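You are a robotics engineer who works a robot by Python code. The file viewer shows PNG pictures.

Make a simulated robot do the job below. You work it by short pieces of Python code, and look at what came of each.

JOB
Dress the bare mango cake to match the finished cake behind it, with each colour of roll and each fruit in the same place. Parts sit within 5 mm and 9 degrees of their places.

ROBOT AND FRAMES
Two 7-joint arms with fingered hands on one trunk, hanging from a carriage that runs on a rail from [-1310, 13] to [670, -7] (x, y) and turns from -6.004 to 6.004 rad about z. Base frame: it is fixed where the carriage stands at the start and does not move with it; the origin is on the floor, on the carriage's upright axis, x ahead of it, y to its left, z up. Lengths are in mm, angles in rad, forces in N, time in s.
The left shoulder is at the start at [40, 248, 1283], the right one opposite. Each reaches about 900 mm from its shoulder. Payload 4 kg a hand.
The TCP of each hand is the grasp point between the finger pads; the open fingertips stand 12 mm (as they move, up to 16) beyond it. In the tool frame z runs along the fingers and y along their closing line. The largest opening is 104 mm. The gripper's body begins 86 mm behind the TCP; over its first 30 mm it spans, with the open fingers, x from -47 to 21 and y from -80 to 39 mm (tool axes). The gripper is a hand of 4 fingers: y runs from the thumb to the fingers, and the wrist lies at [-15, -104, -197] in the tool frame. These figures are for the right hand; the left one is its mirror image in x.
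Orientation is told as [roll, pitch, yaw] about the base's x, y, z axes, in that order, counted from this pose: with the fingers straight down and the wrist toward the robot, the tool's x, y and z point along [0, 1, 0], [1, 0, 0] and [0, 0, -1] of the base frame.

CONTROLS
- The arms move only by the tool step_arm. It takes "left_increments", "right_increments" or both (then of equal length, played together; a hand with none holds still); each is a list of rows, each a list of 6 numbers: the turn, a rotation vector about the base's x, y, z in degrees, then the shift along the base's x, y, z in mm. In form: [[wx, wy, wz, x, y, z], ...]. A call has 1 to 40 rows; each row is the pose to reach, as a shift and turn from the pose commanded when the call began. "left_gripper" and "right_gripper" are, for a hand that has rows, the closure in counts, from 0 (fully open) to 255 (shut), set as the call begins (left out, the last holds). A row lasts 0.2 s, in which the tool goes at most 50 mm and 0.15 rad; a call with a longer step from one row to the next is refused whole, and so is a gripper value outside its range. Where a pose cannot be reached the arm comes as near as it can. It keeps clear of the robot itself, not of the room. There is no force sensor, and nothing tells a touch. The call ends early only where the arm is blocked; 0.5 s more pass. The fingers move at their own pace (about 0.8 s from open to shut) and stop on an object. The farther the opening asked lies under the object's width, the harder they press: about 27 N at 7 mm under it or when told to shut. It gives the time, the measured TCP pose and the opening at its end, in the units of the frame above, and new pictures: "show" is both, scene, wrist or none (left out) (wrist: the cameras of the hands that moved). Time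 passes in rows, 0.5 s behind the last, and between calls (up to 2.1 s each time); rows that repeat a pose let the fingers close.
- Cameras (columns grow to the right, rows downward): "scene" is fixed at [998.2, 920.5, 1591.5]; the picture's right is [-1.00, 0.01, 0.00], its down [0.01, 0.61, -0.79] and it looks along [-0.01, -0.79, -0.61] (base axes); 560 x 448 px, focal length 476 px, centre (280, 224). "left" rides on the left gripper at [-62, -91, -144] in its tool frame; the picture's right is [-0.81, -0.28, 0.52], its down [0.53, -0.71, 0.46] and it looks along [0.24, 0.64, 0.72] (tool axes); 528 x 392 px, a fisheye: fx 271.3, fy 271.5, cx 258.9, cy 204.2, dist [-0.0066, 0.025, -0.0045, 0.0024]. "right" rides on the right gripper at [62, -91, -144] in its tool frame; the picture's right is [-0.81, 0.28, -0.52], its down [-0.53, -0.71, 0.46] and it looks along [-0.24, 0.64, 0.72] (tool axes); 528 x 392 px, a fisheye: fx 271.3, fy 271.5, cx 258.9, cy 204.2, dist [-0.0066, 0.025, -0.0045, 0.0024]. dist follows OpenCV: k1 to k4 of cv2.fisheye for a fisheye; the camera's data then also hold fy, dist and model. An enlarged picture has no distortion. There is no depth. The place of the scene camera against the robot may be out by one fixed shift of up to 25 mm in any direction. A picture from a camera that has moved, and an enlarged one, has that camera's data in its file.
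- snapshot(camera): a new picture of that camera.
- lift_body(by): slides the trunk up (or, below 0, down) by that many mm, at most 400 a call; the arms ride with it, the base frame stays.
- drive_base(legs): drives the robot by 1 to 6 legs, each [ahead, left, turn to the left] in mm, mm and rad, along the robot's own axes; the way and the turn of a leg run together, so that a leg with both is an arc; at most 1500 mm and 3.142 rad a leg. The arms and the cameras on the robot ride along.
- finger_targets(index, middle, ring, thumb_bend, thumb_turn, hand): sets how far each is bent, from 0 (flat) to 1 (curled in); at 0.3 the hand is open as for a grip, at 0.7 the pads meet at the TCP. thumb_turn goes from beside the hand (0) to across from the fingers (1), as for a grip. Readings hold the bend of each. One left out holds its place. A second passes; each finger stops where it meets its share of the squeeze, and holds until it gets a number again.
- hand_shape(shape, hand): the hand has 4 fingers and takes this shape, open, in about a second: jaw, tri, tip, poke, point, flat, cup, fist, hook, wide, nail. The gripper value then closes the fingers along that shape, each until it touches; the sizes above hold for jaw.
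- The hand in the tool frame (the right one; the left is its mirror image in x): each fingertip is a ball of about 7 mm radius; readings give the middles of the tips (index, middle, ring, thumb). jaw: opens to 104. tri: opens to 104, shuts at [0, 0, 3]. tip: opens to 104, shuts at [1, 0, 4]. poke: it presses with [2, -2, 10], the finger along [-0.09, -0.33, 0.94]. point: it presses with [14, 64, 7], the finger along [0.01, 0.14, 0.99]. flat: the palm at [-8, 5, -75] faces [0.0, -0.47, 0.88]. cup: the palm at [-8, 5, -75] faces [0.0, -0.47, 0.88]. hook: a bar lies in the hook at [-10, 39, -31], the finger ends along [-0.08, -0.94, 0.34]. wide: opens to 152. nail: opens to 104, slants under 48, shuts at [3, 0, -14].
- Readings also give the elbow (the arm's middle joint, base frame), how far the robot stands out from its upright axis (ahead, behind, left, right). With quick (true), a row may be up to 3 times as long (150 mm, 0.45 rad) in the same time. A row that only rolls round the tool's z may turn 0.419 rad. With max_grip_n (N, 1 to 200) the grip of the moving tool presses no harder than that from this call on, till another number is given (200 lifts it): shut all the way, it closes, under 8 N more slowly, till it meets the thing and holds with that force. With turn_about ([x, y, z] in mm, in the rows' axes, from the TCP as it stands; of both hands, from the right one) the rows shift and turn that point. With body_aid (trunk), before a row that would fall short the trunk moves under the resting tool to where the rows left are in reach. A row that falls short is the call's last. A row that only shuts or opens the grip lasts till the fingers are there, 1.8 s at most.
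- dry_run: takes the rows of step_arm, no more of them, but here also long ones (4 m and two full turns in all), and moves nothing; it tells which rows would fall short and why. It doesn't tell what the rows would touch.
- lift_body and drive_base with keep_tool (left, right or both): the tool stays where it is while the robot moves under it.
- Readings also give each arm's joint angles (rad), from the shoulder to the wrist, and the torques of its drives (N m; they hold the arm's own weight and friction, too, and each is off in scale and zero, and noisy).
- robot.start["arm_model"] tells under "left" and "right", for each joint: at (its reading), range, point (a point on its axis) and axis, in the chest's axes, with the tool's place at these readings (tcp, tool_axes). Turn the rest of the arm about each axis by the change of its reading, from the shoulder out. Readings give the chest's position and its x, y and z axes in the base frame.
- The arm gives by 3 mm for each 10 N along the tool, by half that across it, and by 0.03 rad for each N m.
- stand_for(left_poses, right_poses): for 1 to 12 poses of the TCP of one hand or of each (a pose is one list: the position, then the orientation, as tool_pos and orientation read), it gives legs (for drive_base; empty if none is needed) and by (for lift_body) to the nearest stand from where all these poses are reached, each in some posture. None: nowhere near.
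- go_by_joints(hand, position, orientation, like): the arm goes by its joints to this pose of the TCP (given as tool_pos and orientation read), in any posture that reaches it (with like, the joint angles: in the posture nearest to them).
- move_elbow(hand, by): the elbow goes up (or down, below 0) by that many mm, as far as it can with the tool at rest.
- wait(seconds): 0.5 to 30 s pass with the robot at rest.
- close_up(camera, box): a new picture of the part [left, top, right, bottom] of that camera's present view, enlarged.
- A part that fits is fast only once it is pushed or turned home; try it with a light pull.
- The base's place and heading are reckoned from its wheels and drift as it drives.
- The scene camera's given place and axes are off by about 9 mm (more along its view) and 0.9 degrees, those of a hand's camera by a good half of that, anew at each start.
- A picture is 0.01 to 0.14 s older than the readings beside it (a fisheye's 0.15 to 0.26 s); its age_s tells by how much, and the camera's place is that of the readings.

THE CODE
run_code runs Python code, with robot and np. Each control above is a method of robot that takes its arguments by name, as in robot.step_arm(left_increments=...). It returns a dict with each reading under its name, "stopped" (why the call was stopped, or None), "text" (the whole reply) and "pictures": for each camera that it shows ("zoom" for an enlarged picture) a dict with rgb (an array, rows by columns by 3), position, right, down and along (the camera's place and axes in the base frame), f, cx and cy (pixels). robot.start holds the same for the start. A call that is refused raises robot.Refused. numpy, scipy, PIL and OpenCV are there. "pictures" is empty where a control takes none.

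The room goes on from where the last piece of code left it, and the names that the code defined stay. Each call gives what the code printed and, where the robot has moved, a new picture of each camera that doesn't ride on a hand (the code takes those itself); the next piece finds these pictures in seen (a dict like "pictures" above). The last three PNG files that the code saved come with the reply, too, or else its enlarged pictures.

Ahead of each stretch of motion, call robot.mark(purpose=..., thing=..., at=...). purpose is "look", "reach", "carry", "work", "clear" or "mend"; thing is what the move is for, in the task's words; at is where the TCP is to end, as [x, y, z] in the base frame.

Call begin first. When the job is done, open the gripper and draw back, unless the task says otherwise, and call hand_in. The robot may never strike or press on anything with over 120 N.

Request:
begin()

```text
The code runs in /workdir/runs/start0.
t: 0.0
left_tool_pos: [568.8, 184.1, 1128.4]
left_orientation: [0.0, -0.002, 0.0]
left_width: 103.6
left_shape: jaw
left_bend: [0.3, 0.3, 0.3, 0.3, 0.97]
left_fingertips: [[-6.3, 58.2, 3.0], [10.7, 60.0, 3.8], [28.1, 59.8, -0.2], [0.5, -59.4, 2.5]]
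left_joint angles: [0.674, 0.161, -0.236, 1.955, 0.175, -1.941, 0.297]
left_joint torques: [13.94, 0.52, 3.22, 4.78, -0.24, 0.54, 0.09]
left_elbow: [265.6, 295.1, 1051.3]
right_tool_pos: [562.9, -240.6, 1171.0]
right_orientation: [0.0, 0.001, -0.002]
right_width: 103.8
right_shape: jaw
right_bend: [0.3, 0.3, 0.3, 0.3, 0.97]
right_fingertips: [[6.5, 57.7, 3.1], [-10.3, 58.6, 3.3], [-27.8, 59.7, -0.1], [0.6, -59.1, 1.9]]
right_joint angles: [0.763, 0.3, -0.166, 1.963, 0.349, -2.009, 0.29]
right_joint torques: [16.59, 1.25, 3.28, 5.05, 0.1, 0.68, -0.28]
right_elbow: [278.5, -339.3, 1077.8]
trunk travel left (down, up): [-405.0, 358.0]
robot x, y, heading: [1.7, -2.6, 0.001]
stands out: [645.0, 94.0, 355.0, 406.0]
chest position: [0.6, -0.8, 1283.4]
chest axes: [[1.0, 0.0, 0.0], [0.0, 1.0, 0.0], [0.0, 0.0, 1.0]]
at 0 s; pictures: scene
```

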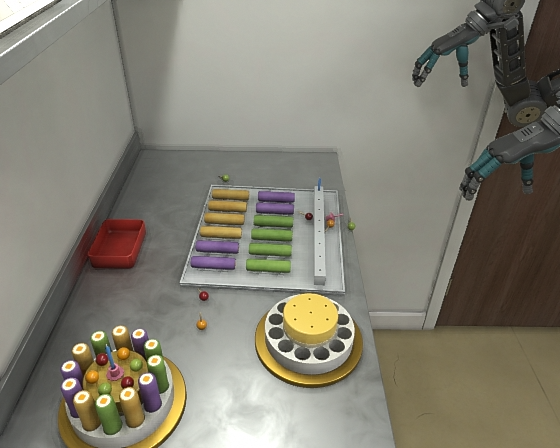

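```python
import json
from PIL import Image
print(robot.start.keys())
print({k:v for k,v in robot.start.items() if k not in('pictures','text')})
p=robot.start['pictures']['scene']; print({k:v for k,v in p.items() if k!='rgb'})
r=robot.close_up(camera='scene', box=[45,310,205,448]); z1=r['pictures']['zoom']
r=robot.close_up(camera='scene', box=[240,275,380,395]); z2=r['pictures']['zoom']
r=robot.close_up(camera='scene', box=[170,160,370,340]); z3=r['pictures']['zoom']
print({k:v for k,v in z1.items() if k!='rgb'}, z1['rgb'].shape)
```

```text
dict_keys(['stopped', 'text', 't', 'left_tool_pos', 'left_orientation', 'left_width', 'left_shape', 'left_bend', 'left_fingertips', 'left_joint angles', 'left_joint torques', 'left_elbow', 'right_tool_pos', 'right_orientation', 'right_width', 'right_shape', 'right_bend', 'right_fingertips', 'right_joint angles', 'right_joint torques', 'right_elbow', 'trunk travel left (down, up)', 'robot x, y, heading', 'stands out', 'chest position', 'chest axes', 'pictures', 'arm_model'])
{'stopped': None, 't': 0.0, 'left_tool_pos': [568.8, 184.1, 1128.4], 'left_orientation': [0.0, -0.002, 0.0], 'left_width': 103.6, 'left_shape': 'jaw', 'left_bend': [0.3, 0.3, 0.3, 0.3, 0.97], 'left_fingertips': [[-6.3, 58.2, 3.0], [10.7, 60.0, 3.8], [28.1, 59.8, -0.2], [0.5, -59.4, 2.5]], 'left_joint angles': [0.674, 0.161, -0.236, 1.955, 0.175, -1.941, 0.297], 'left_joint torques': [13.94, 0.52, 3.22, 4.78, -0.24, 0.54, 0.09], 'left_elbow': [265.6, 295.1, 1051.3], 'right_tool_pos': [562.9, -240.6, 1171.0], 'right_orientation': [0.0, 0.001, -0.002], 'right_width': 103.8, 'right_shape': 'jaw', 'right_bend': [0.3, 0.3, 0.3, 0.3, 0.97], 'right_fingertips': [[6.5, 57.7, 3.1], [-10.3, 58.6, 3.3], [-27.8, 59.7, -0.1], [0.6, -59.1, 1.9]], 'right_joint angles': [0.763, 0.3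, -0.166, 1.963, 0.349, -2.009, 0.29], 'right_joint torques': [16.59, 1.25, 3.28, 5.05, 0.1, 0.68, -0.28], 'right_elbow': [278.5, -339.3, 1077.8], 'trunk travel left (down, up)': [-405.0, 358.0], 'robot x, y, heading': [1.7, -2.6, 0.001], 'stands out': [645.0, 94.0, 355.0, 406.0], 'chest position': [0.6, -0.8, 1283.4], 'chest axes': [[1.0, 0.0, 0.0], [0.0, 1.0, 0.0], [0.0, 0.0, 1.0]], 'arm_model': {'left': {'at': [0.6737, 0.16005, -0.23492, 1.95512, 0.17401, -1.93993, 0.29688], 'range': [[-1.15192, 2.96706], [-0.40143, 2.56563], [-2.56563, 2.56563], [0.03491, 2.51327], [-2.86234, 2.86234], [-2.00713, 2.00713], [-3.00197, 3.00197]], 'point': [[40.0, 176.5, 0.0], [40.0, 248.3, 0.0], [100.0, 263.8, -75.1], [263.9, 292.9, -232.5], [346.2, 264.1, -155.1], [464.6, 198.9, 42.1], [497.7, 198.9, -1.9]], 'axis': [[0.0, -1.0, 0.0], [0.7815, 0.0, 0.6239], [-0.6159, -0.1594, 0.7715], [-0.0852, -0.9601, -0.2664], [-0.4952, 0.2728, -0.8249], [-0.2336, -0.9563, -0.176], [-0.6017, 0.0, 0.7987]], 'slides': [False, False, False, False, False, False, False], 'tcp': [569.0, 183.9, -155.2], 'tool_axes': [[0.0001, 1.0, 0.0], [1.0, -0.0001, -0.0001], [-0.0001, 0.0, -1.0]]}, 'right': {'at': [0.76219, 0.30089, -0.16563, 1.96419, 0.34889, -2.00922, 0.29025], 'range': [[-1.15192, 2.96706], [-0.40143, 2.56563], [-2.56563, 2.56563], [0.03491, 2.51327], [-2.86234, 2.86234], [-2.00713, 2.00713], [-3.00197, 3.00197]], 'point': [[40.0, -176.5, 0.0], [40.0, -248.3, 0.0], [104.2, -277.1, -67.2], [277.0, -339.6, -204.3], [353.7, -317.0, -119.4], [458.2, -255.1, 86.4], [491.3, -255.1, 42.5]], 'axis': [[0.0, -1.0, 0.0], [-0.7233, 0.0, -0.6905], [0.6595, -0.2964, -0.6908], [-0.0827, -0.942, 0.3253], [0.4374, 0.259, 0.8612], [0.2284, -0.9582, 0.1722], [0.6018, 0.0, -0.7986]], 'slides': [False, False, False, False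, False, False, False], 'tcp': [562.7, -240.1, -110.8], 'tool_axes': [[0.0001, 1.0, 0.0001], [1.0, -0.0001, 0.0], [0.0, 0.0001, -1.0]]}}}
{'position': array([ 998.2,  920.5, 1591.5]), 'right': array([-0.9999,  0.0102,  0.    ]), 'down': array([ 0.0063,  0.6127, -0.7903]), 'along': array([-0.0081, -0.7902, -0.6127]), 'f': 476.0, 'cx': 280.0, 'cy': 224.0, 'age_s': 0.027}
{'position': array([ 998.2,  920.5, 1591.5]), 'right': array([-0.9999,  0.0102,  0.    ]), 'down': array([ 0.0063,  0.6127, -0.7903]), 'along': array([-0.0081, -0.7902, -0.6127]), 'f': 1545.3, 'cx': 783.2, 'cy': -279.2, 'age_s': 0.027} (448, 560, 3)
at 0 s; pictures: 002_zoom.png, 003_zoom.png, 004_zoom.png
```

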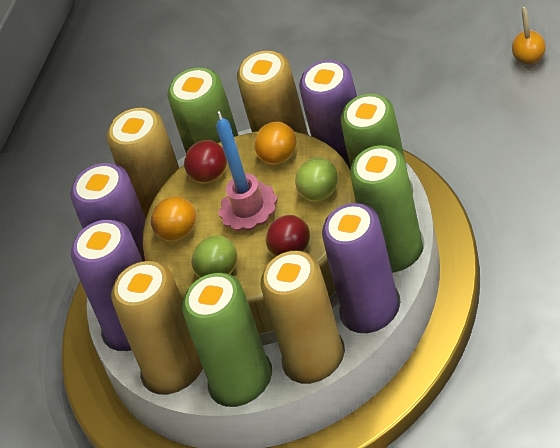

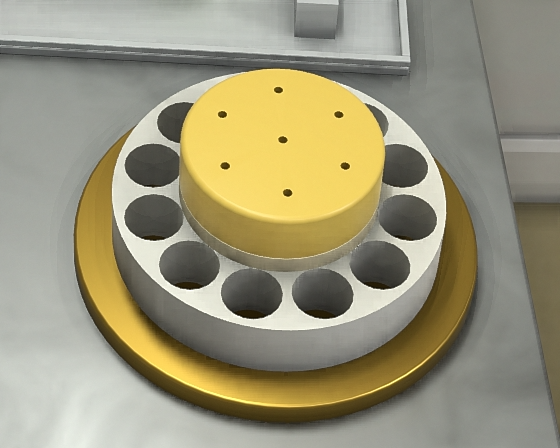

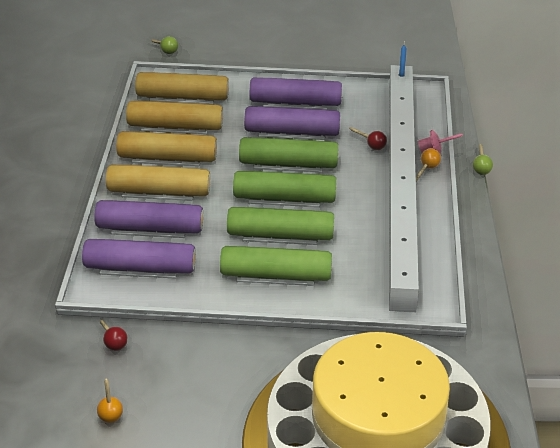

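```python
r=robot.close_up(camera='scene', box=[290,170,370,240]); z4=r['pictures']['zoom']
r=robot.close_up(camera='scene', box=[170,270,250,340]); z5=r['pictures']['zoom']
r=robot.close_up(camera='scene', box=[195,165,285,237]); z6=r['pictures']['zoom']
```

```text
at 0 s; pictures: 005_zoom.png, 006_zoom.png, 007_zoom.png
```

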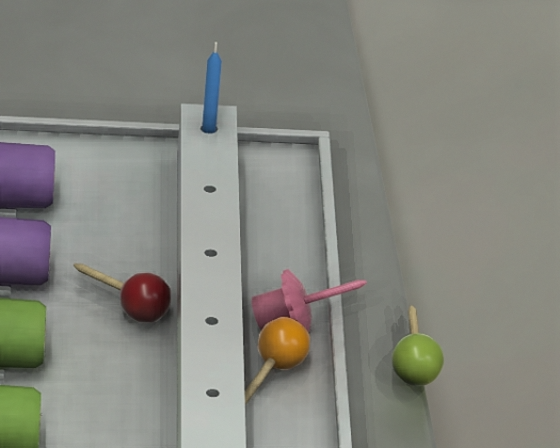

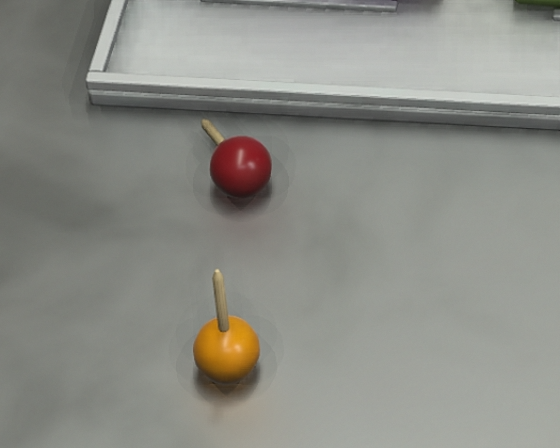

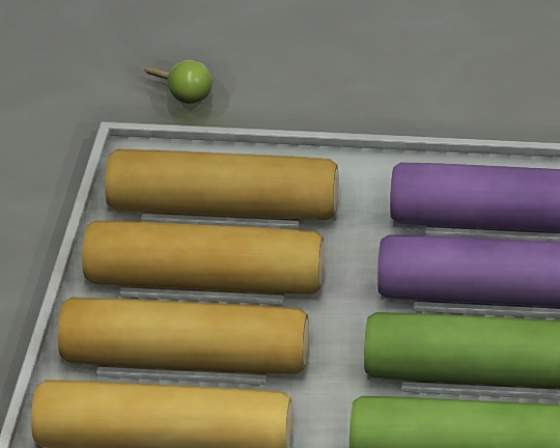

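```python
L0=robot.snapshot(camera='left')['pictures']['left']
R0=robot.snapshot(camera='right')['pictures']['right']
Image.fromarray(L0['rgb']).resize((1056,784),Image.LANCZOS).save('L0.png')
Image.fromarray(R0['rgb']).resize((1056,784),Image.LANCZOS).save('R0.png')
print({k:v for k,v in L0.items() if k!='rgb'})
print({k:v for k,v in R0.items() if k!='rgb'})
```

```text
{'position': array([ 477.7,  122.4, 1270.2]), 'right': array([-0.2759, -0.8101, -0.5174]), 'down': array([-0.7123,  0.5336, -0.4558]), 'along': array([ 0.6454,  0.2428, -0.7242]), 'f': 271.3, 'cx': 258.9, 'cy': 204.2, 'fy': 271.5, 'dist': array([-0.0066,  0.025 , -0.0045,  0.0024]), 'model': 'fisheye', 'age_s': 0.192}
{'position': array([ 472.5, -178. , 1315.5]), 'right': array([ 0.2749, -0.8099,  0.5181]), 'down': array([-0.7136, -0.533 , -0.4546]), 'along': array([ 0.6443, -0.2448, -0.7245]), 'f': 271.3, 'cx': 258.9, 'cy': 204.2, 'fy': 271.5, 'dist': array([-0.0066,  0.025 , -0.0045,  0.0024]), 'model': 'fisheye', 'age_s': 0.251}
at 0 s; pictures: L0.png, R0.png
```

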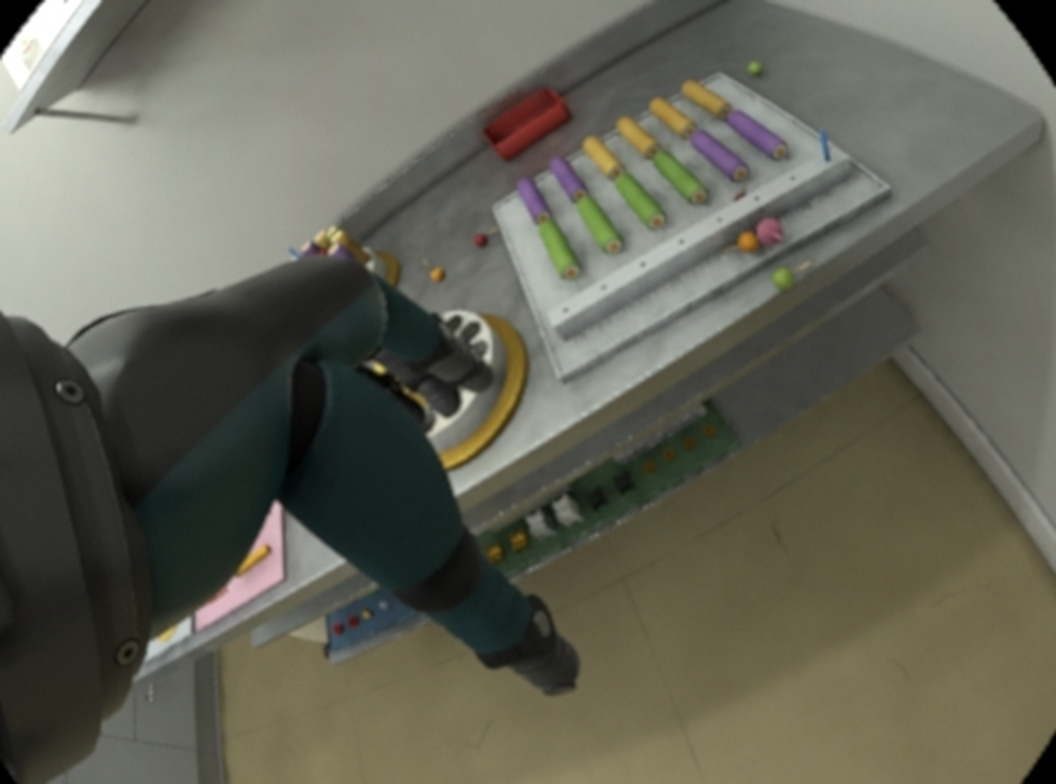

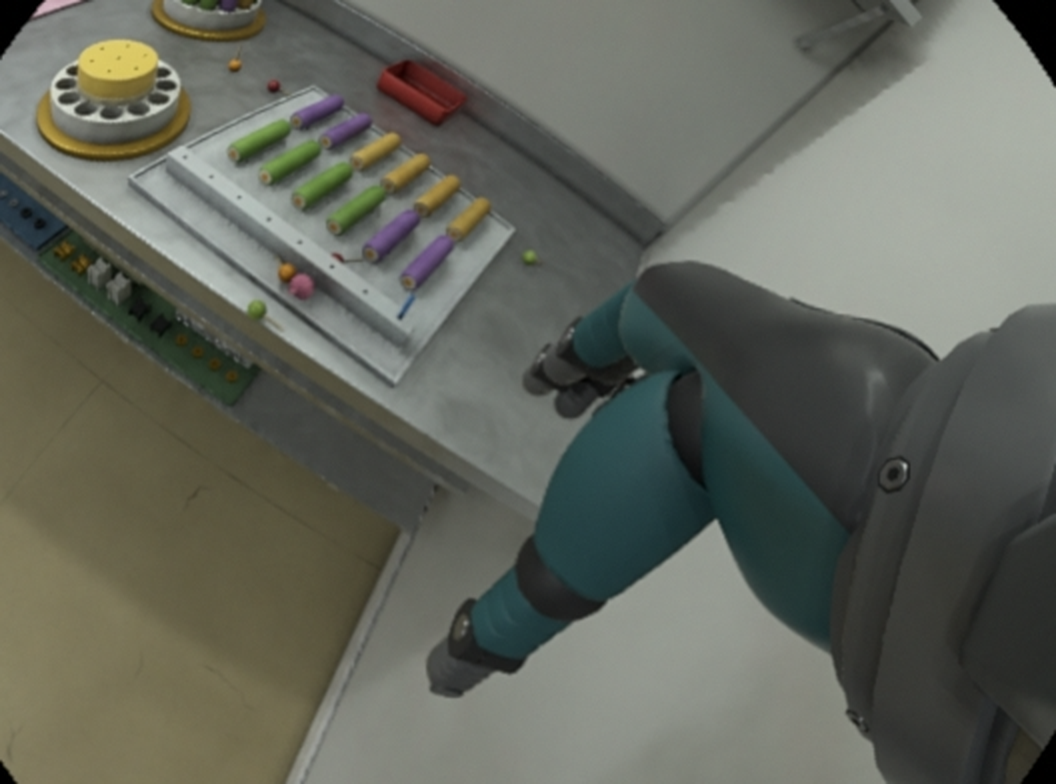

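```python
import cv2
from scipy.spatial.transform import Rotation as Rot
from scipy.optimize import least_squares
np.set_printoptions(precision=2, suppress=True, linewidth=160)
def ray(p,u,v):
    fx=p['f']; fy=p.get('fy',fx) or fx
    x=(u-p['cx'])/fx; y=(v-p['cy'])/fy
    if p.get('model')=='fisheye':
        td=np.hypot(x,y); k=p['dist']; t=td
        for _ in range(20):
            t=td/(1+k[0]*t**2+k[1]*t**4+k[2]*t**6+k[3]*t**8)
        s=np.sin(t)/max(td,1e-9)
        d=np.array([x*s,y*s,np.cos(t)])
    else:
        d=np.array([x,y,1.]); d/=np.linalg.norm(d)
    D=d[0]*np.array(p['right'])+d[1]*np.array(p['down'])+d[2]*np.array(p['along'])
    return np.array(p['position'],float), D/np.linalg.norm(D)
def proj(p,P):
    P=np.atleast_2d(np.array(P,float))-np.array(p['position'])
    M=np.array([p['right'],p['down'],p['along']]).T
    c=np.linalg.solve(M,P.T).T
    fx=p['f']; fy=p.get('fy',fx) or fx
    if p.get('model')=='fisheye':
        r=np.hypot(c[:,0],c[:,1]); t=np.arctan2(r,c[:,2]); k=p['dist']
        td=t*(1+k[0]*t**2+k[1]*t**4+k[2]*t**6+k[3]*t**8)
        x=c[:,0]/np.maximum(r,1e-9)*td; y=c[:,1]/np.maximum(r,1e-9)*td
    else:
        x=c[:,0]/c[:,2]; y=c[:,1]/c[:,2]
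    o=np.stack([x*fx+p['cx'],y*fy+p['cy']],1)
    return o[0] if len(o)==1 else o
def onz(p,u,v,z):
    o,d=ray(p,u,v); return o+d*(z-o[2])/d[2]
def tri(obs):
    A=np.zeros((3,3)); b=np.zeros(3); R=[]
    for p,u,v in obs:
        o,d=ray(p,u,v); M=np.eye(3)-np.outer(d,d); A+=M; b+=M@o; R.append((o,M))
    X=np.linalg.solve(A,b)
    return X,[round(float(np.linalg.norm(M@(X-o))),1) for o,M in R]
def zoom(cam,box):
    return robot.close_up(camera=cam,box=[int(round(b)) for b in box])['pictures']['zoom']
def save(p,name,s=1):
    im=Image.fromarray(p['rgb'] if isinstance(p,dict) else p)
    if s!=1: im=im.resize((int(im.width*s),int(im.height*s)),Image.LANCZOS)
    im.save(name)
zl=zoom('left',[220,20,460,200]); zr=zoom('right',[50,30,280,200]); zr2=zoom('right',[10,0,150,100])
for z in (zl,zr,zr2): print(z['rgb'].shape,{k:v for k,v in z.items() if k!='rgb'})
save(zl,'a.png',2);save(zr,'b.png',2);save(zr2,'c.png',2)
```

```text
(528, 528, 3) {'position': array([ 477.7,  122.4, 1270.2]), 'right': array([-0.28, -0.81, -0.52]), 'down': array([-0.71,  0.53, -0.46]), 'along': array([ 0.65,  0.24, -0.72]), 'f': 407.9, 'cx': 69.6, 'cy': 476.6, 'age_s': 0.192}
(528, 528, 3) {'position': array([ 472.5, -178. , 1315.5]), 'right': array([ 0.27, -0.81,  0.52]), 'down': array([-0.71, -0.53, -0.45]), 'along': array([ 0.64, -0.24, -0.72]), 'f': 421.1, 'cx': 489.7, 'cy': 471.3, 'age_s': 0.251}
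(528, 528, 3) {'position': array([ 472.5, -178. , 1315.5]), 'right': array([ 0.27, -0.81,  0.52]), 'down': array([-0.71, -0.53, -0.45]), 'along': array([ 0.64, -0.24, -0.72]), 'f': 307.7, 'cx': 659.8, 'cy': 659.8, 'age_s': 0.251}
at 0 s; pictures: a.png, b.png, c.png
```

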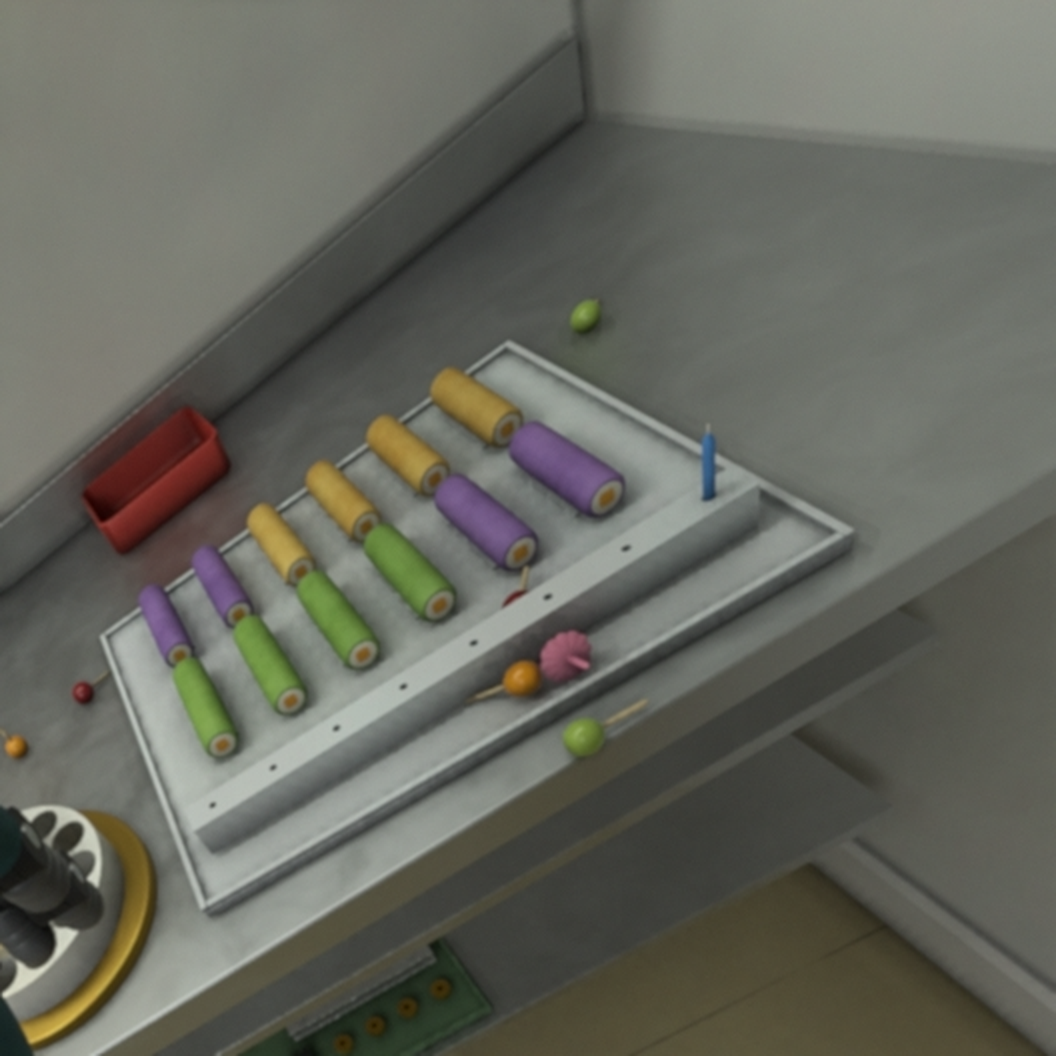

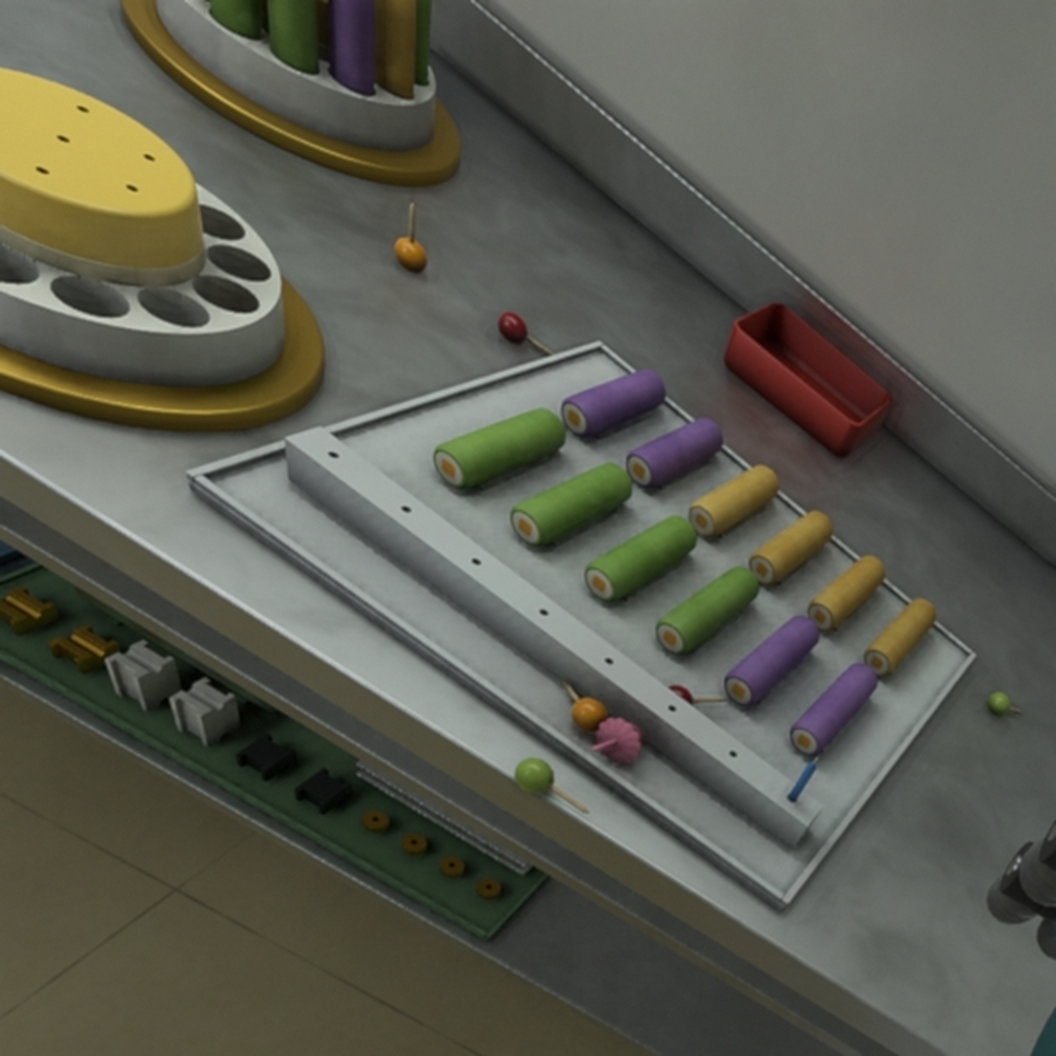

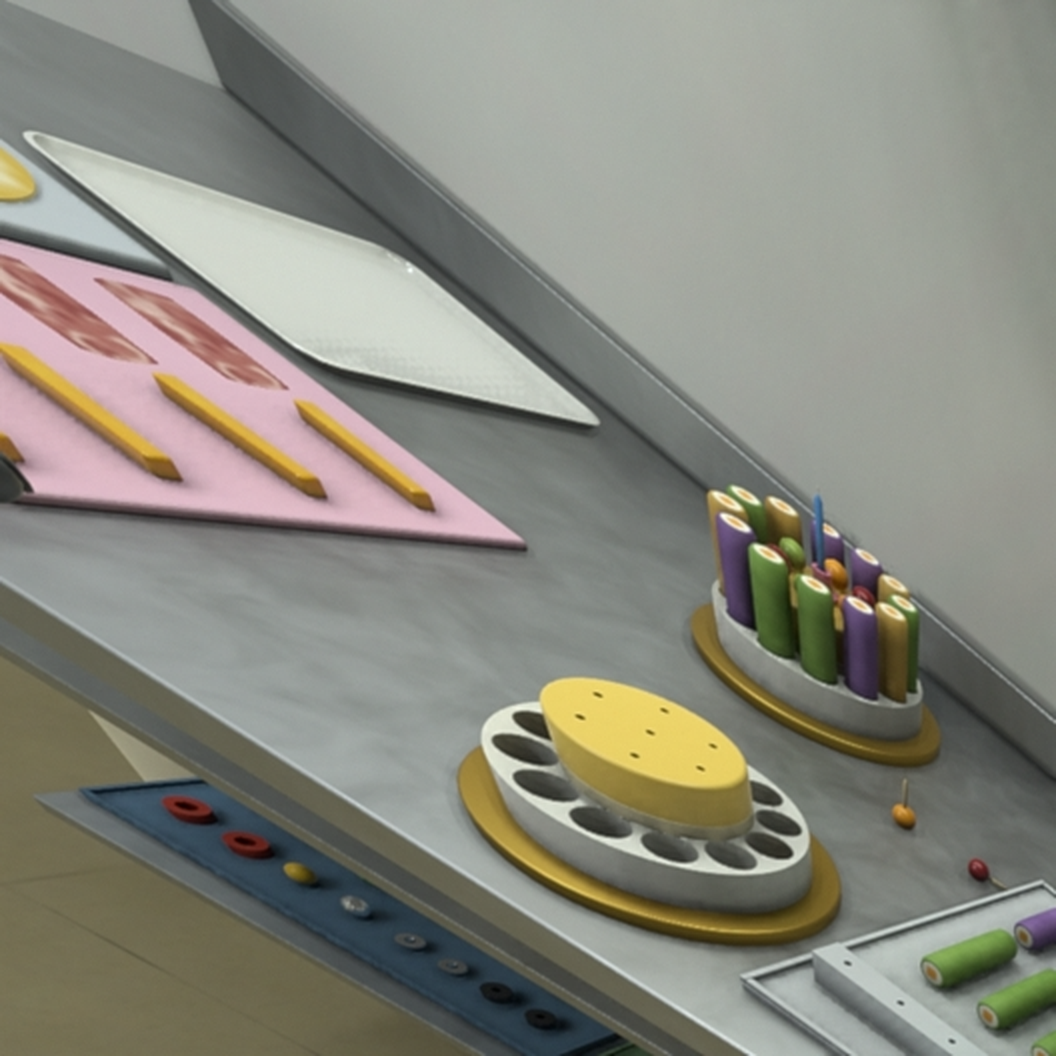

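```python
h=lambda u,v:((u+0.5)/2-0.5,(v+0.5)/2-0.5)
F={
'rack0':[(z3,404,273.5),(zl,*h(213,805)),(zr,*h(333,455))],
'rack1':[(z3,404,239.5),(zl,*h(273,767)),(zr,*h(406,509))],
'rack2':[(z3,403.5,208),(zl,*h(337,728)),(zr,*h(476,562))],
'rack3':[(z4,212,393),(zl,*h(403,686)),(zr,*h(544,612))],
'rack4':[(z4,211.5,321),(zl,*h(473,643)),(zr,*h(609,661))],
'rack5':[(z4,210.5,253),(zl,*h(547,597)),(zr,*h(672,708))],
'rack6':[(z4,209.5,189),(zl,*h(626,548)),(zr,*h(733,754))],
'candle_tip':[(z4,215,54),(zl,*h(708,434)),(zr,*h(811,764))],
'gE':[(z4,418,358),(zl,*h(584,737)),(zr,*h(534,776))],
'gE_tip':[(z4,412,307),(zl,*h(647,704)),(zr,*h(586,811))],
'oT':[(z4,284,343),(zl,*h(522,678)),(zr,*h(589,714))],
'gF':[(z6,190,81),(zl,*h(585,316)),(zr,*h(999,704))],
'rN':[(z5,241,166),(zl,*h(83,692)),(zr,*h(513,327))],
'oN':[(z5,226,349),(zl,*h(17,746)),(zr,*h(410,254))],
'oN_tip':[(z5,217,270),(zr,*h(412,203))],
'hold_tip':[(z4,366,283),(zl,*h(588,666)),(zr,*h(595,749))],
'cakeC':[(z2,283,140),(zr,*h(63,139))],
}
for k,v in F.items(): print(k,*tri(v))
```

```text
rack0 [902.58 166.42 880.65] [1.6, 2.8, 3.2]
rack1 [899.57 119.52 879.84] [1.7, 3.7, 3.1]
rack2 [896.55  72.34 878.24] [2.3, 4.5, 3.3]
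rack3 [893.76  25.15 877.64] [2.9, 5.2, 3.3]
rack4 [890.51 -22.05 876.51] [3.6, 5.7, 3.2]
rack5 [887.41 -69.47 875.57] [4.3, 6.4, 3.2]
rack6 [ 884.23 -117.35  874.45] [5.1, 7.2, 3.3]
candle_tip [ 880.27 -164.2   912.45] [6.7, 8.7, 3.3]
gE [803.97 -33.5  847.23] [3.4, 6.3, 5.0]
gE_tip [801.68 -69.03 846.15] [3.6, 6.7, 5.0]
oT [859.62 -31.78 857.82] [3.6, 6.3, 3.9]
gF [1147.04 -266.62  851.44] [7.4, 5.8, 2.1]
rN [1151.72  220.02  860.08] [1.6, 1.3, 0.4]
oN [1146.31  299.39  861.2 ] [0.4, 0.9, 0.5]
oN_tip [1145.63  299.49  897.08] [0.4, 0.4]
hold_tip [825.96 -53.6  871.81] [4.3, 6.9, 4.0]
cakeC [934.71 335.65 932.42] [1.7, 1.7]
at 0 s; pictures: none, as the robot has not moved
```

```python
import time
zc=zoom('scene',[263,288,357,363]); zref=zoom('scene',[58,318,176,440]); zrc=zoom('right',[22,14,96,76])
for z in (zc,zref,zrc): print(z['rgb'].shape,z['f'])
save(zc,'a.png',2);save(zref,'b.png',2);save(zrc,'c.png',2)
```

```text
(448, 560, 3) 2835.8
(448, 560, 3) 1748.0
(528, 528, 3) 699.0
at 0 s; pictures: a.png, b.png, c.png
```

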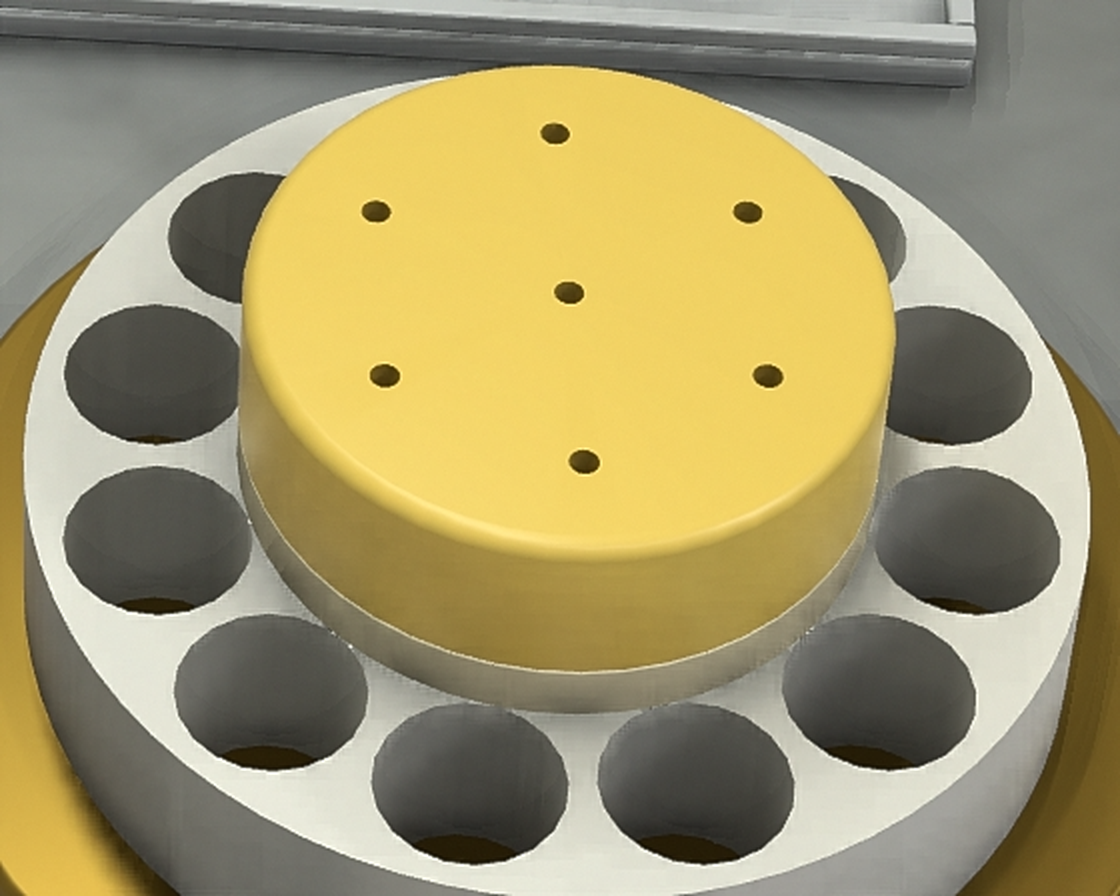

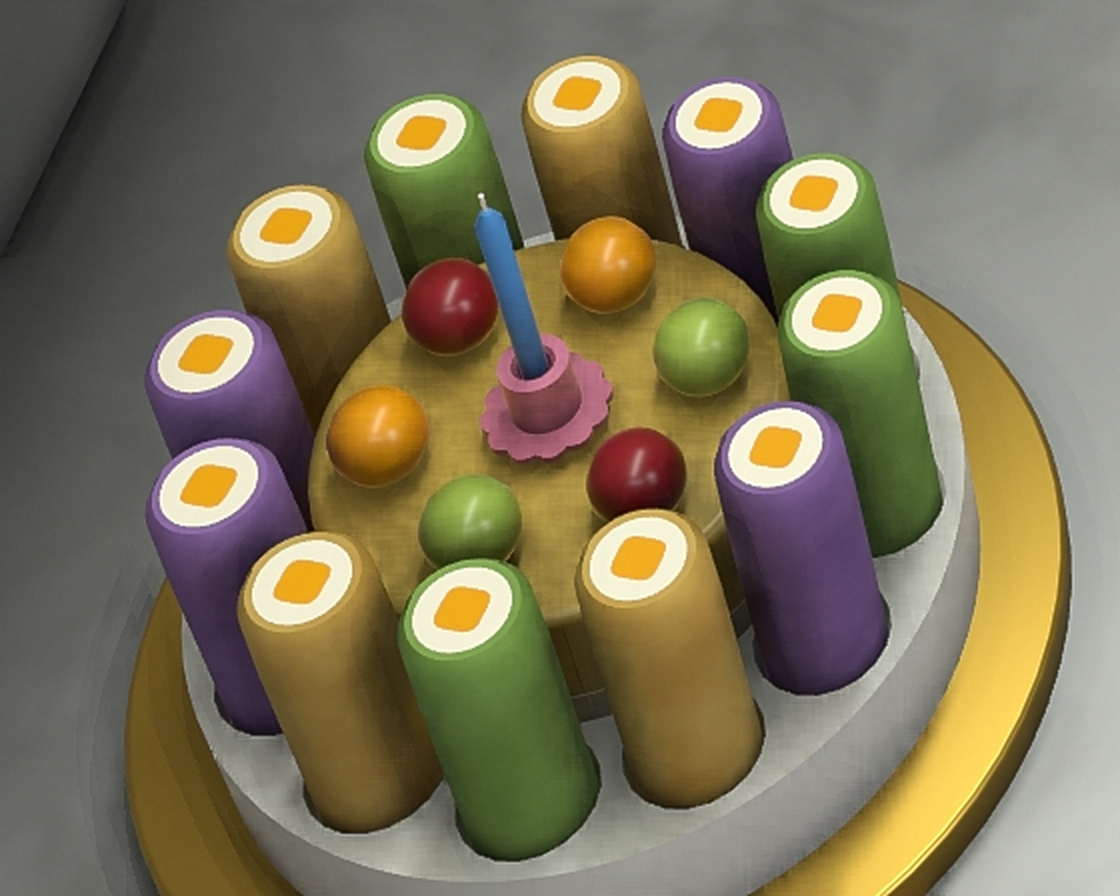

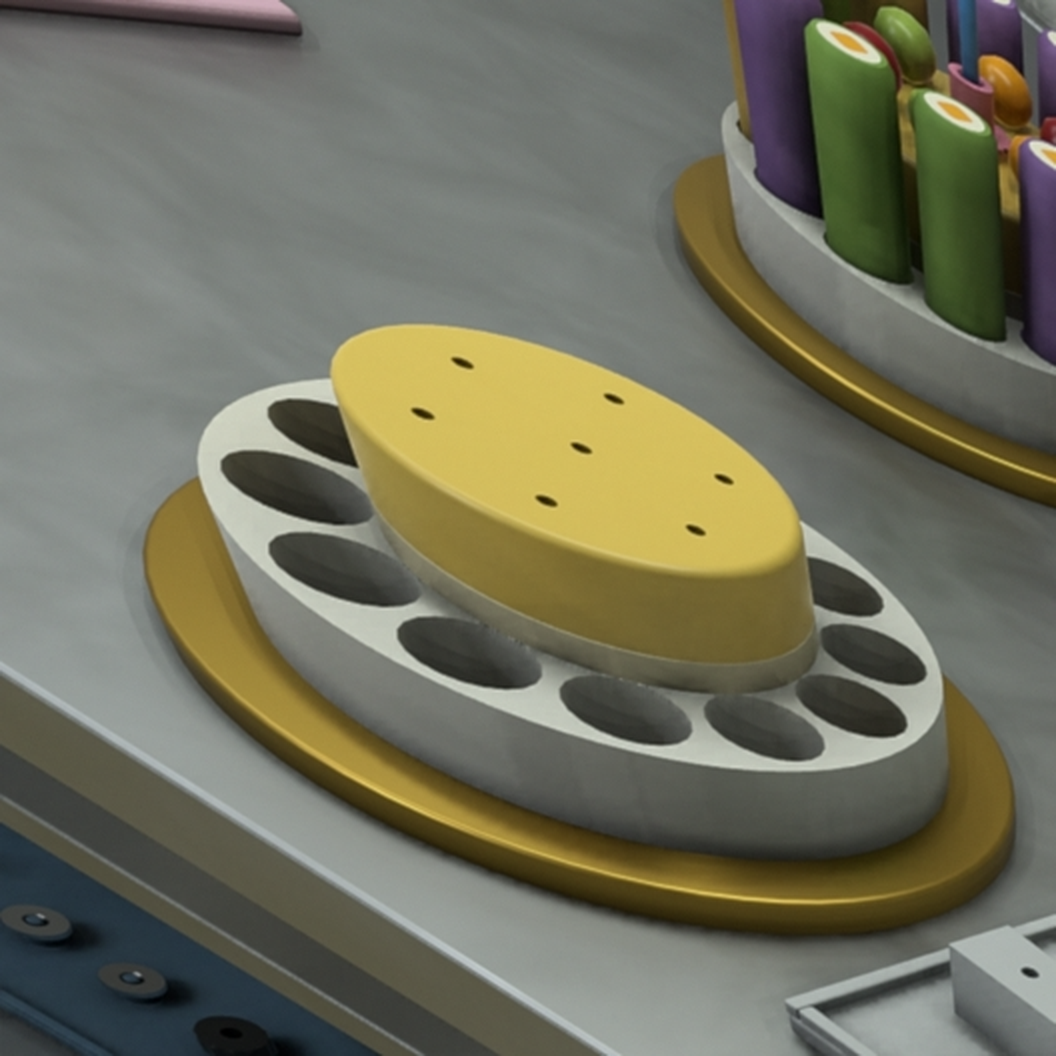

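```python
for z in (z1,z2,z3,z4,z5,z6,zc,zref): z['cam']='scene'
S0=robot.start['pictures']['scene']; S0['cam']='scene'
zl['cam']='left'; L0['cam']='left'
for z in (zr,zr2,zrc,R0): z['cam']='right'
CAL={'scene':np.zeros(6),'left':np.zeros(6),'right':np.zeros(6)}
def cor(p,c=None):
    c=CAL[p['cam']] if c is None else c
    M=np.array([p['right'],p['down'],p['along']],float).T
    U,_,Vt=np.linalg.svd(M); M=U@Vt
    M2=M@Rot.from_rotvec(c[:3]).as_matrix()
    q=dict(p); q['position']=np.array(p['position'])+M@c[3:6]; q['right'],q['down'],q['along']=M2.T
    return q
def zoom(cam,box):
    z=robot.close_up(camera=cam,box=[int(round(b)) for b in box])['pictures']['zoom']; z['cam']=cam; return z
def snap(cam):
    z=robot.snapshot(camera=cam)['pictures'][cam]; z['cam']=cam; return z
def blob(p,u,v,r=10,dark=True):
    g=p['rgb'].astype(float).mean(2); u0,v0=int(round(u)),int(round(v))
    y0,x0=max(v0-r,0),max(u0-r,0)
    w=g[y0:v0+r+1,x0:u0+r+1]; bg=np.median(np.r_[w[0],w[-1],w[:,0],w[:,-1]])
    d=(bg-w) if dark else (w-bg); d=np.clip((d/d.max()-0.2)/0.3,0,1)
    yy,xx=np.mgrid[:w.shape[0],:w.shape[1]]
    return x0+(d*xx).sum()/d.sum(), y0+(d*yy).sum()/d.sum()
# cake top holes: angle deg -> obs
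top_s={'c':(569,292),-90:(555,133),90:(584,461),-30:(376,211),30:(384,376),150:(768,375),210:(748,212)}
top_r={'c':(581,448),90:(462,362),30:(614,399),-30:(724,479),-90:(696,530),210:(546,500),150:(422,413)}
OBS=[]
for k,(u,v) in top_s.items(): OBS.append((('top',k),zc,*blob(zc,*h(u,v),r=11),1.0))
for k,(u,v) in top_r.items(): OBS.append((('top',k),zrc,*blob(zrc,*h(u,v),r=9),0.5))
ring_s={-15:(153,374),15:(157,540),45:(271,692),75:(470,783),105:(696,783),135:(879,692),165:(967,540)}
ring_r={135:(296,487),165:(344,569),195:(469,652),225:(625,709),255:(765,727),285:(852,705),315:(872,653)}
for k,(u,v) in ring_s.items(): OBS.append((('ring',k),zc,*h(u,v),1.5))
for k,(u,v) in ring_r.items(): OBS.append((('ring',k),zrc,*h(u,v),1.0))
for i in range(7):
    for p,u,v in F['rack%d'%i]:
        uu,vv=blob(p,u,v,r=9 if p is z4 else 4)
        OBS.append((('rack',i),p,uu,vv,0.5))
free=['candle_tip','gE','gE_tip','oT','gF','rN','oN','hold_tip']
for k in free:
    for p,u,v in F[k]: OBS.append((('free',k),p,u,v,1.0 if p['cam']!='scene' else 2.0))
# tray corners (top outer)
TC={'t1':[(z3,57,304),(zl,*h(100,637)),(zr,*h(600,342))],'t2':[(z3,466,322),(zl,*h(204,906)),(zr,*h(188,473))],
    't3':[(z4,329,132),(zl,*h(854,531)),(zr,*h(785,902))],'t4':[(z6,102,123),(zl,*h(508,341)),(zr,*h(975,654))]}
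for k,v in TC.items():
    for p,u,vv in v: OBS.append((('tray',k),p,u,vv,1.2))
def unpack(x):
    c={'scene':x[0:6],'left':x[6:12],'right':x[12:18]}
    cake=x[18:25]; rack=x[25:30]; tz=x[30]; tr=x[31:39].reshape(4,2); fr=x[39:].reshape(-1,3)
    return c,cake,rack,tz,tr,fr
def pt(key,cake,rack,tz,tr,fr):
    t,k=key
    if t=='top':
        if k=='c': return cake[:3]
        a=np.radians(k)+cake[3]; return cake[:3]+cake[4]*np.array([np.cos(a),np.sin(a),0])
    if t=='ring':
        a=np.radians(k)+cake[3]; return np.array([cake[0]+cake[5]*np.cos(a),cake[1]+cake[5]*np.sin(a),cake[6]])
    if t=='rack': return rack[:3]+k*rack[4]*np.array([np.sin(rack[3]),-np.cos(rack[3]),0])
    if t=='tray': return np.r_[tr[int(k[1])-1],tz]
    return fr[free.index(k)]
def res(x):
    c,*s=unpack(x); r=[]
    for key,p,u,v,sg in OBS: r+=list((proj(cor(p,c[p['cam']]),pt(key,*s))-[u,v])/sg)
    r+=list(c['scene'][:3]/0.010)+list(c['scene'][3:]/12)
    for k in('left','right'): r+=list(c[k][:3]/0.006)+list(c[k][3:]/3.5)
    return np.array(r)
x0=np.r_[np.zeros(18),935,335,932,0,34,70,890,902,166,878,-0.06,47,858,np.array([tri(TC[k])[0][:2] for k in TC]).ravel(),np.array([tri(F[k])[0] for k in free]).ravel()]
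sol=least_squares(res,x0,x_scale='jac'); c,cake,rack,tz,tr,fr=unpack(sol.x)
print('rms',np.sqrt(np.mean(sol.fun**2)))
for k in c: print(k,np.degrees(c[k][:3]),c[k][3:])
print('cake',cake,np.degrees(cake[3])); print('rack',rack,np.degrees(rack[3])); print(tz,tr)
for k,v in zip(free,fr): print(k,v)
cov=np.linalg.inv(sol.jac.T@sol.jac); print('sd cake',np.sqrt(np.diag(cov))[18:25])
for i,o in enumerate(OBS):
    e=sol.fun[2*i:2*i+2]
    if np.abs(e).max()>1.5: print(o[0],o[1]['cam'],e)
for k in c: CAL[k]=c[k].copy()
```

```text
rms 0.35840603820620354
scene [ 0.76  0.92 -0.58] [ 1.2  -4.78 -8.44]
left [ 0.21  0.13 -0.11] [ 2.47 -0.21  0.52]
right [ 0.07  0.05 -0.2 ] [-0.86 -1.46 -0.8 ]
cake [918.69 323.11 943.14  -0.    33.77  65.73 905.58] -0.02004191259438301
rack [884.73 157.96 897.73  -0.07  45.68] -4.29031983661045
875.338407370955 [[1187.36  173.5 ]
 [ 832.69  196.96]
 [ 803.65 -193.65]
 [1158.94 -219.75]]
candle_tip [ 860.52 -160.52  934.94]
gE [786.11 -34.77 871.68]
gE_tip [783.7  -68.74 871.51]
oT [840.53 -33.36 880.36]
gF [1122.25 -260.22  873.  ]
rN [1132.69  211.92  872.47]
oN [1128.6   290.09  872.31]
hold_tip [807.29 -54.11 895.03]
sd cake [4.84 4.15 4.41 0.   0.32 0.62 4.68]
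at 0 s; pictures: none, as the robot has not moved
```

```python
from PIL import ImageDraw
R0m=np.array([[0,1,0],[1,0,0],[0,0,-1.]]).T
def Rof(o): return Rot.from_euler('xyz',o).as_matrix()@R0m
def Oof(R): return Rot.from_matrix(R@R0m.T).as_euler('xyz')
def tips(r,hand): return np.array(r[hand+'_tool_pos'])+np.array(r[hand+'_fingertips'])@Rof(r[hand+'_orientation']).T
def overlay(p,name,pts=(),spheres=(),lines=(),s=2):
    q=cor(p); im=Image.fromarray(p['rgb']).resize((p['rgb'].shape[1]*s,p['rgb'].shape[0]*s),Image.LANCZOS); d=ImageDraw.Draw(im)
    f=lambda P:(np.atleast_2d(proj(q,P))+0.5)*s-0.5
    for P in pts:
        u,v=f(P)[0]; d.line([u-4,v,u+4,v],fill=(255,0,0)); d.line([u,v-4,u,v+4],fill=(255,0,0))
    for P,r in spheres:
        w=np.array(P)-q['position']; w/=np.linalg.norm(w); a=np.cross(w,[0.1,0.2,1]); a/=np.linalg.norm(a); b=np.cross(w,a)
        t=np.linspace(0,2*np.pi,40); d.line([tuple(x) for x in f(np.array(P)+r*(np.outer(np.cos(t),a)+np.outer(np.sin(t),b)))],fill=(255,0,255))
    for Ln in lines: d.line([tuple(x) for x in f(np.array(Ln))],fill=(0,255,255))
    im.save(name)
st=robot.start
zhL=zoom('scene',[450,100,560,210]); zhR=zoom('scene',[405,0,525,100])
overlay(zhL,'a.png',spheres=[(t,7) for t in tips(st,'left')],pts=[st['left_tool_pos']])
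overlay(zhR,'b.png',spheres=[(t,7) for t in tips(st,'right')],pts=[st['right_tool_pos']])
zhh=zoom('right',[200,150,340,360])
overlay(zhh,'c.png',spheres=[(t,7) for t in tips(st,'right')],pts=[st['right_tool_pos']])
```

```text
at 0 s; pictures: a.png, b.png, c.png
```

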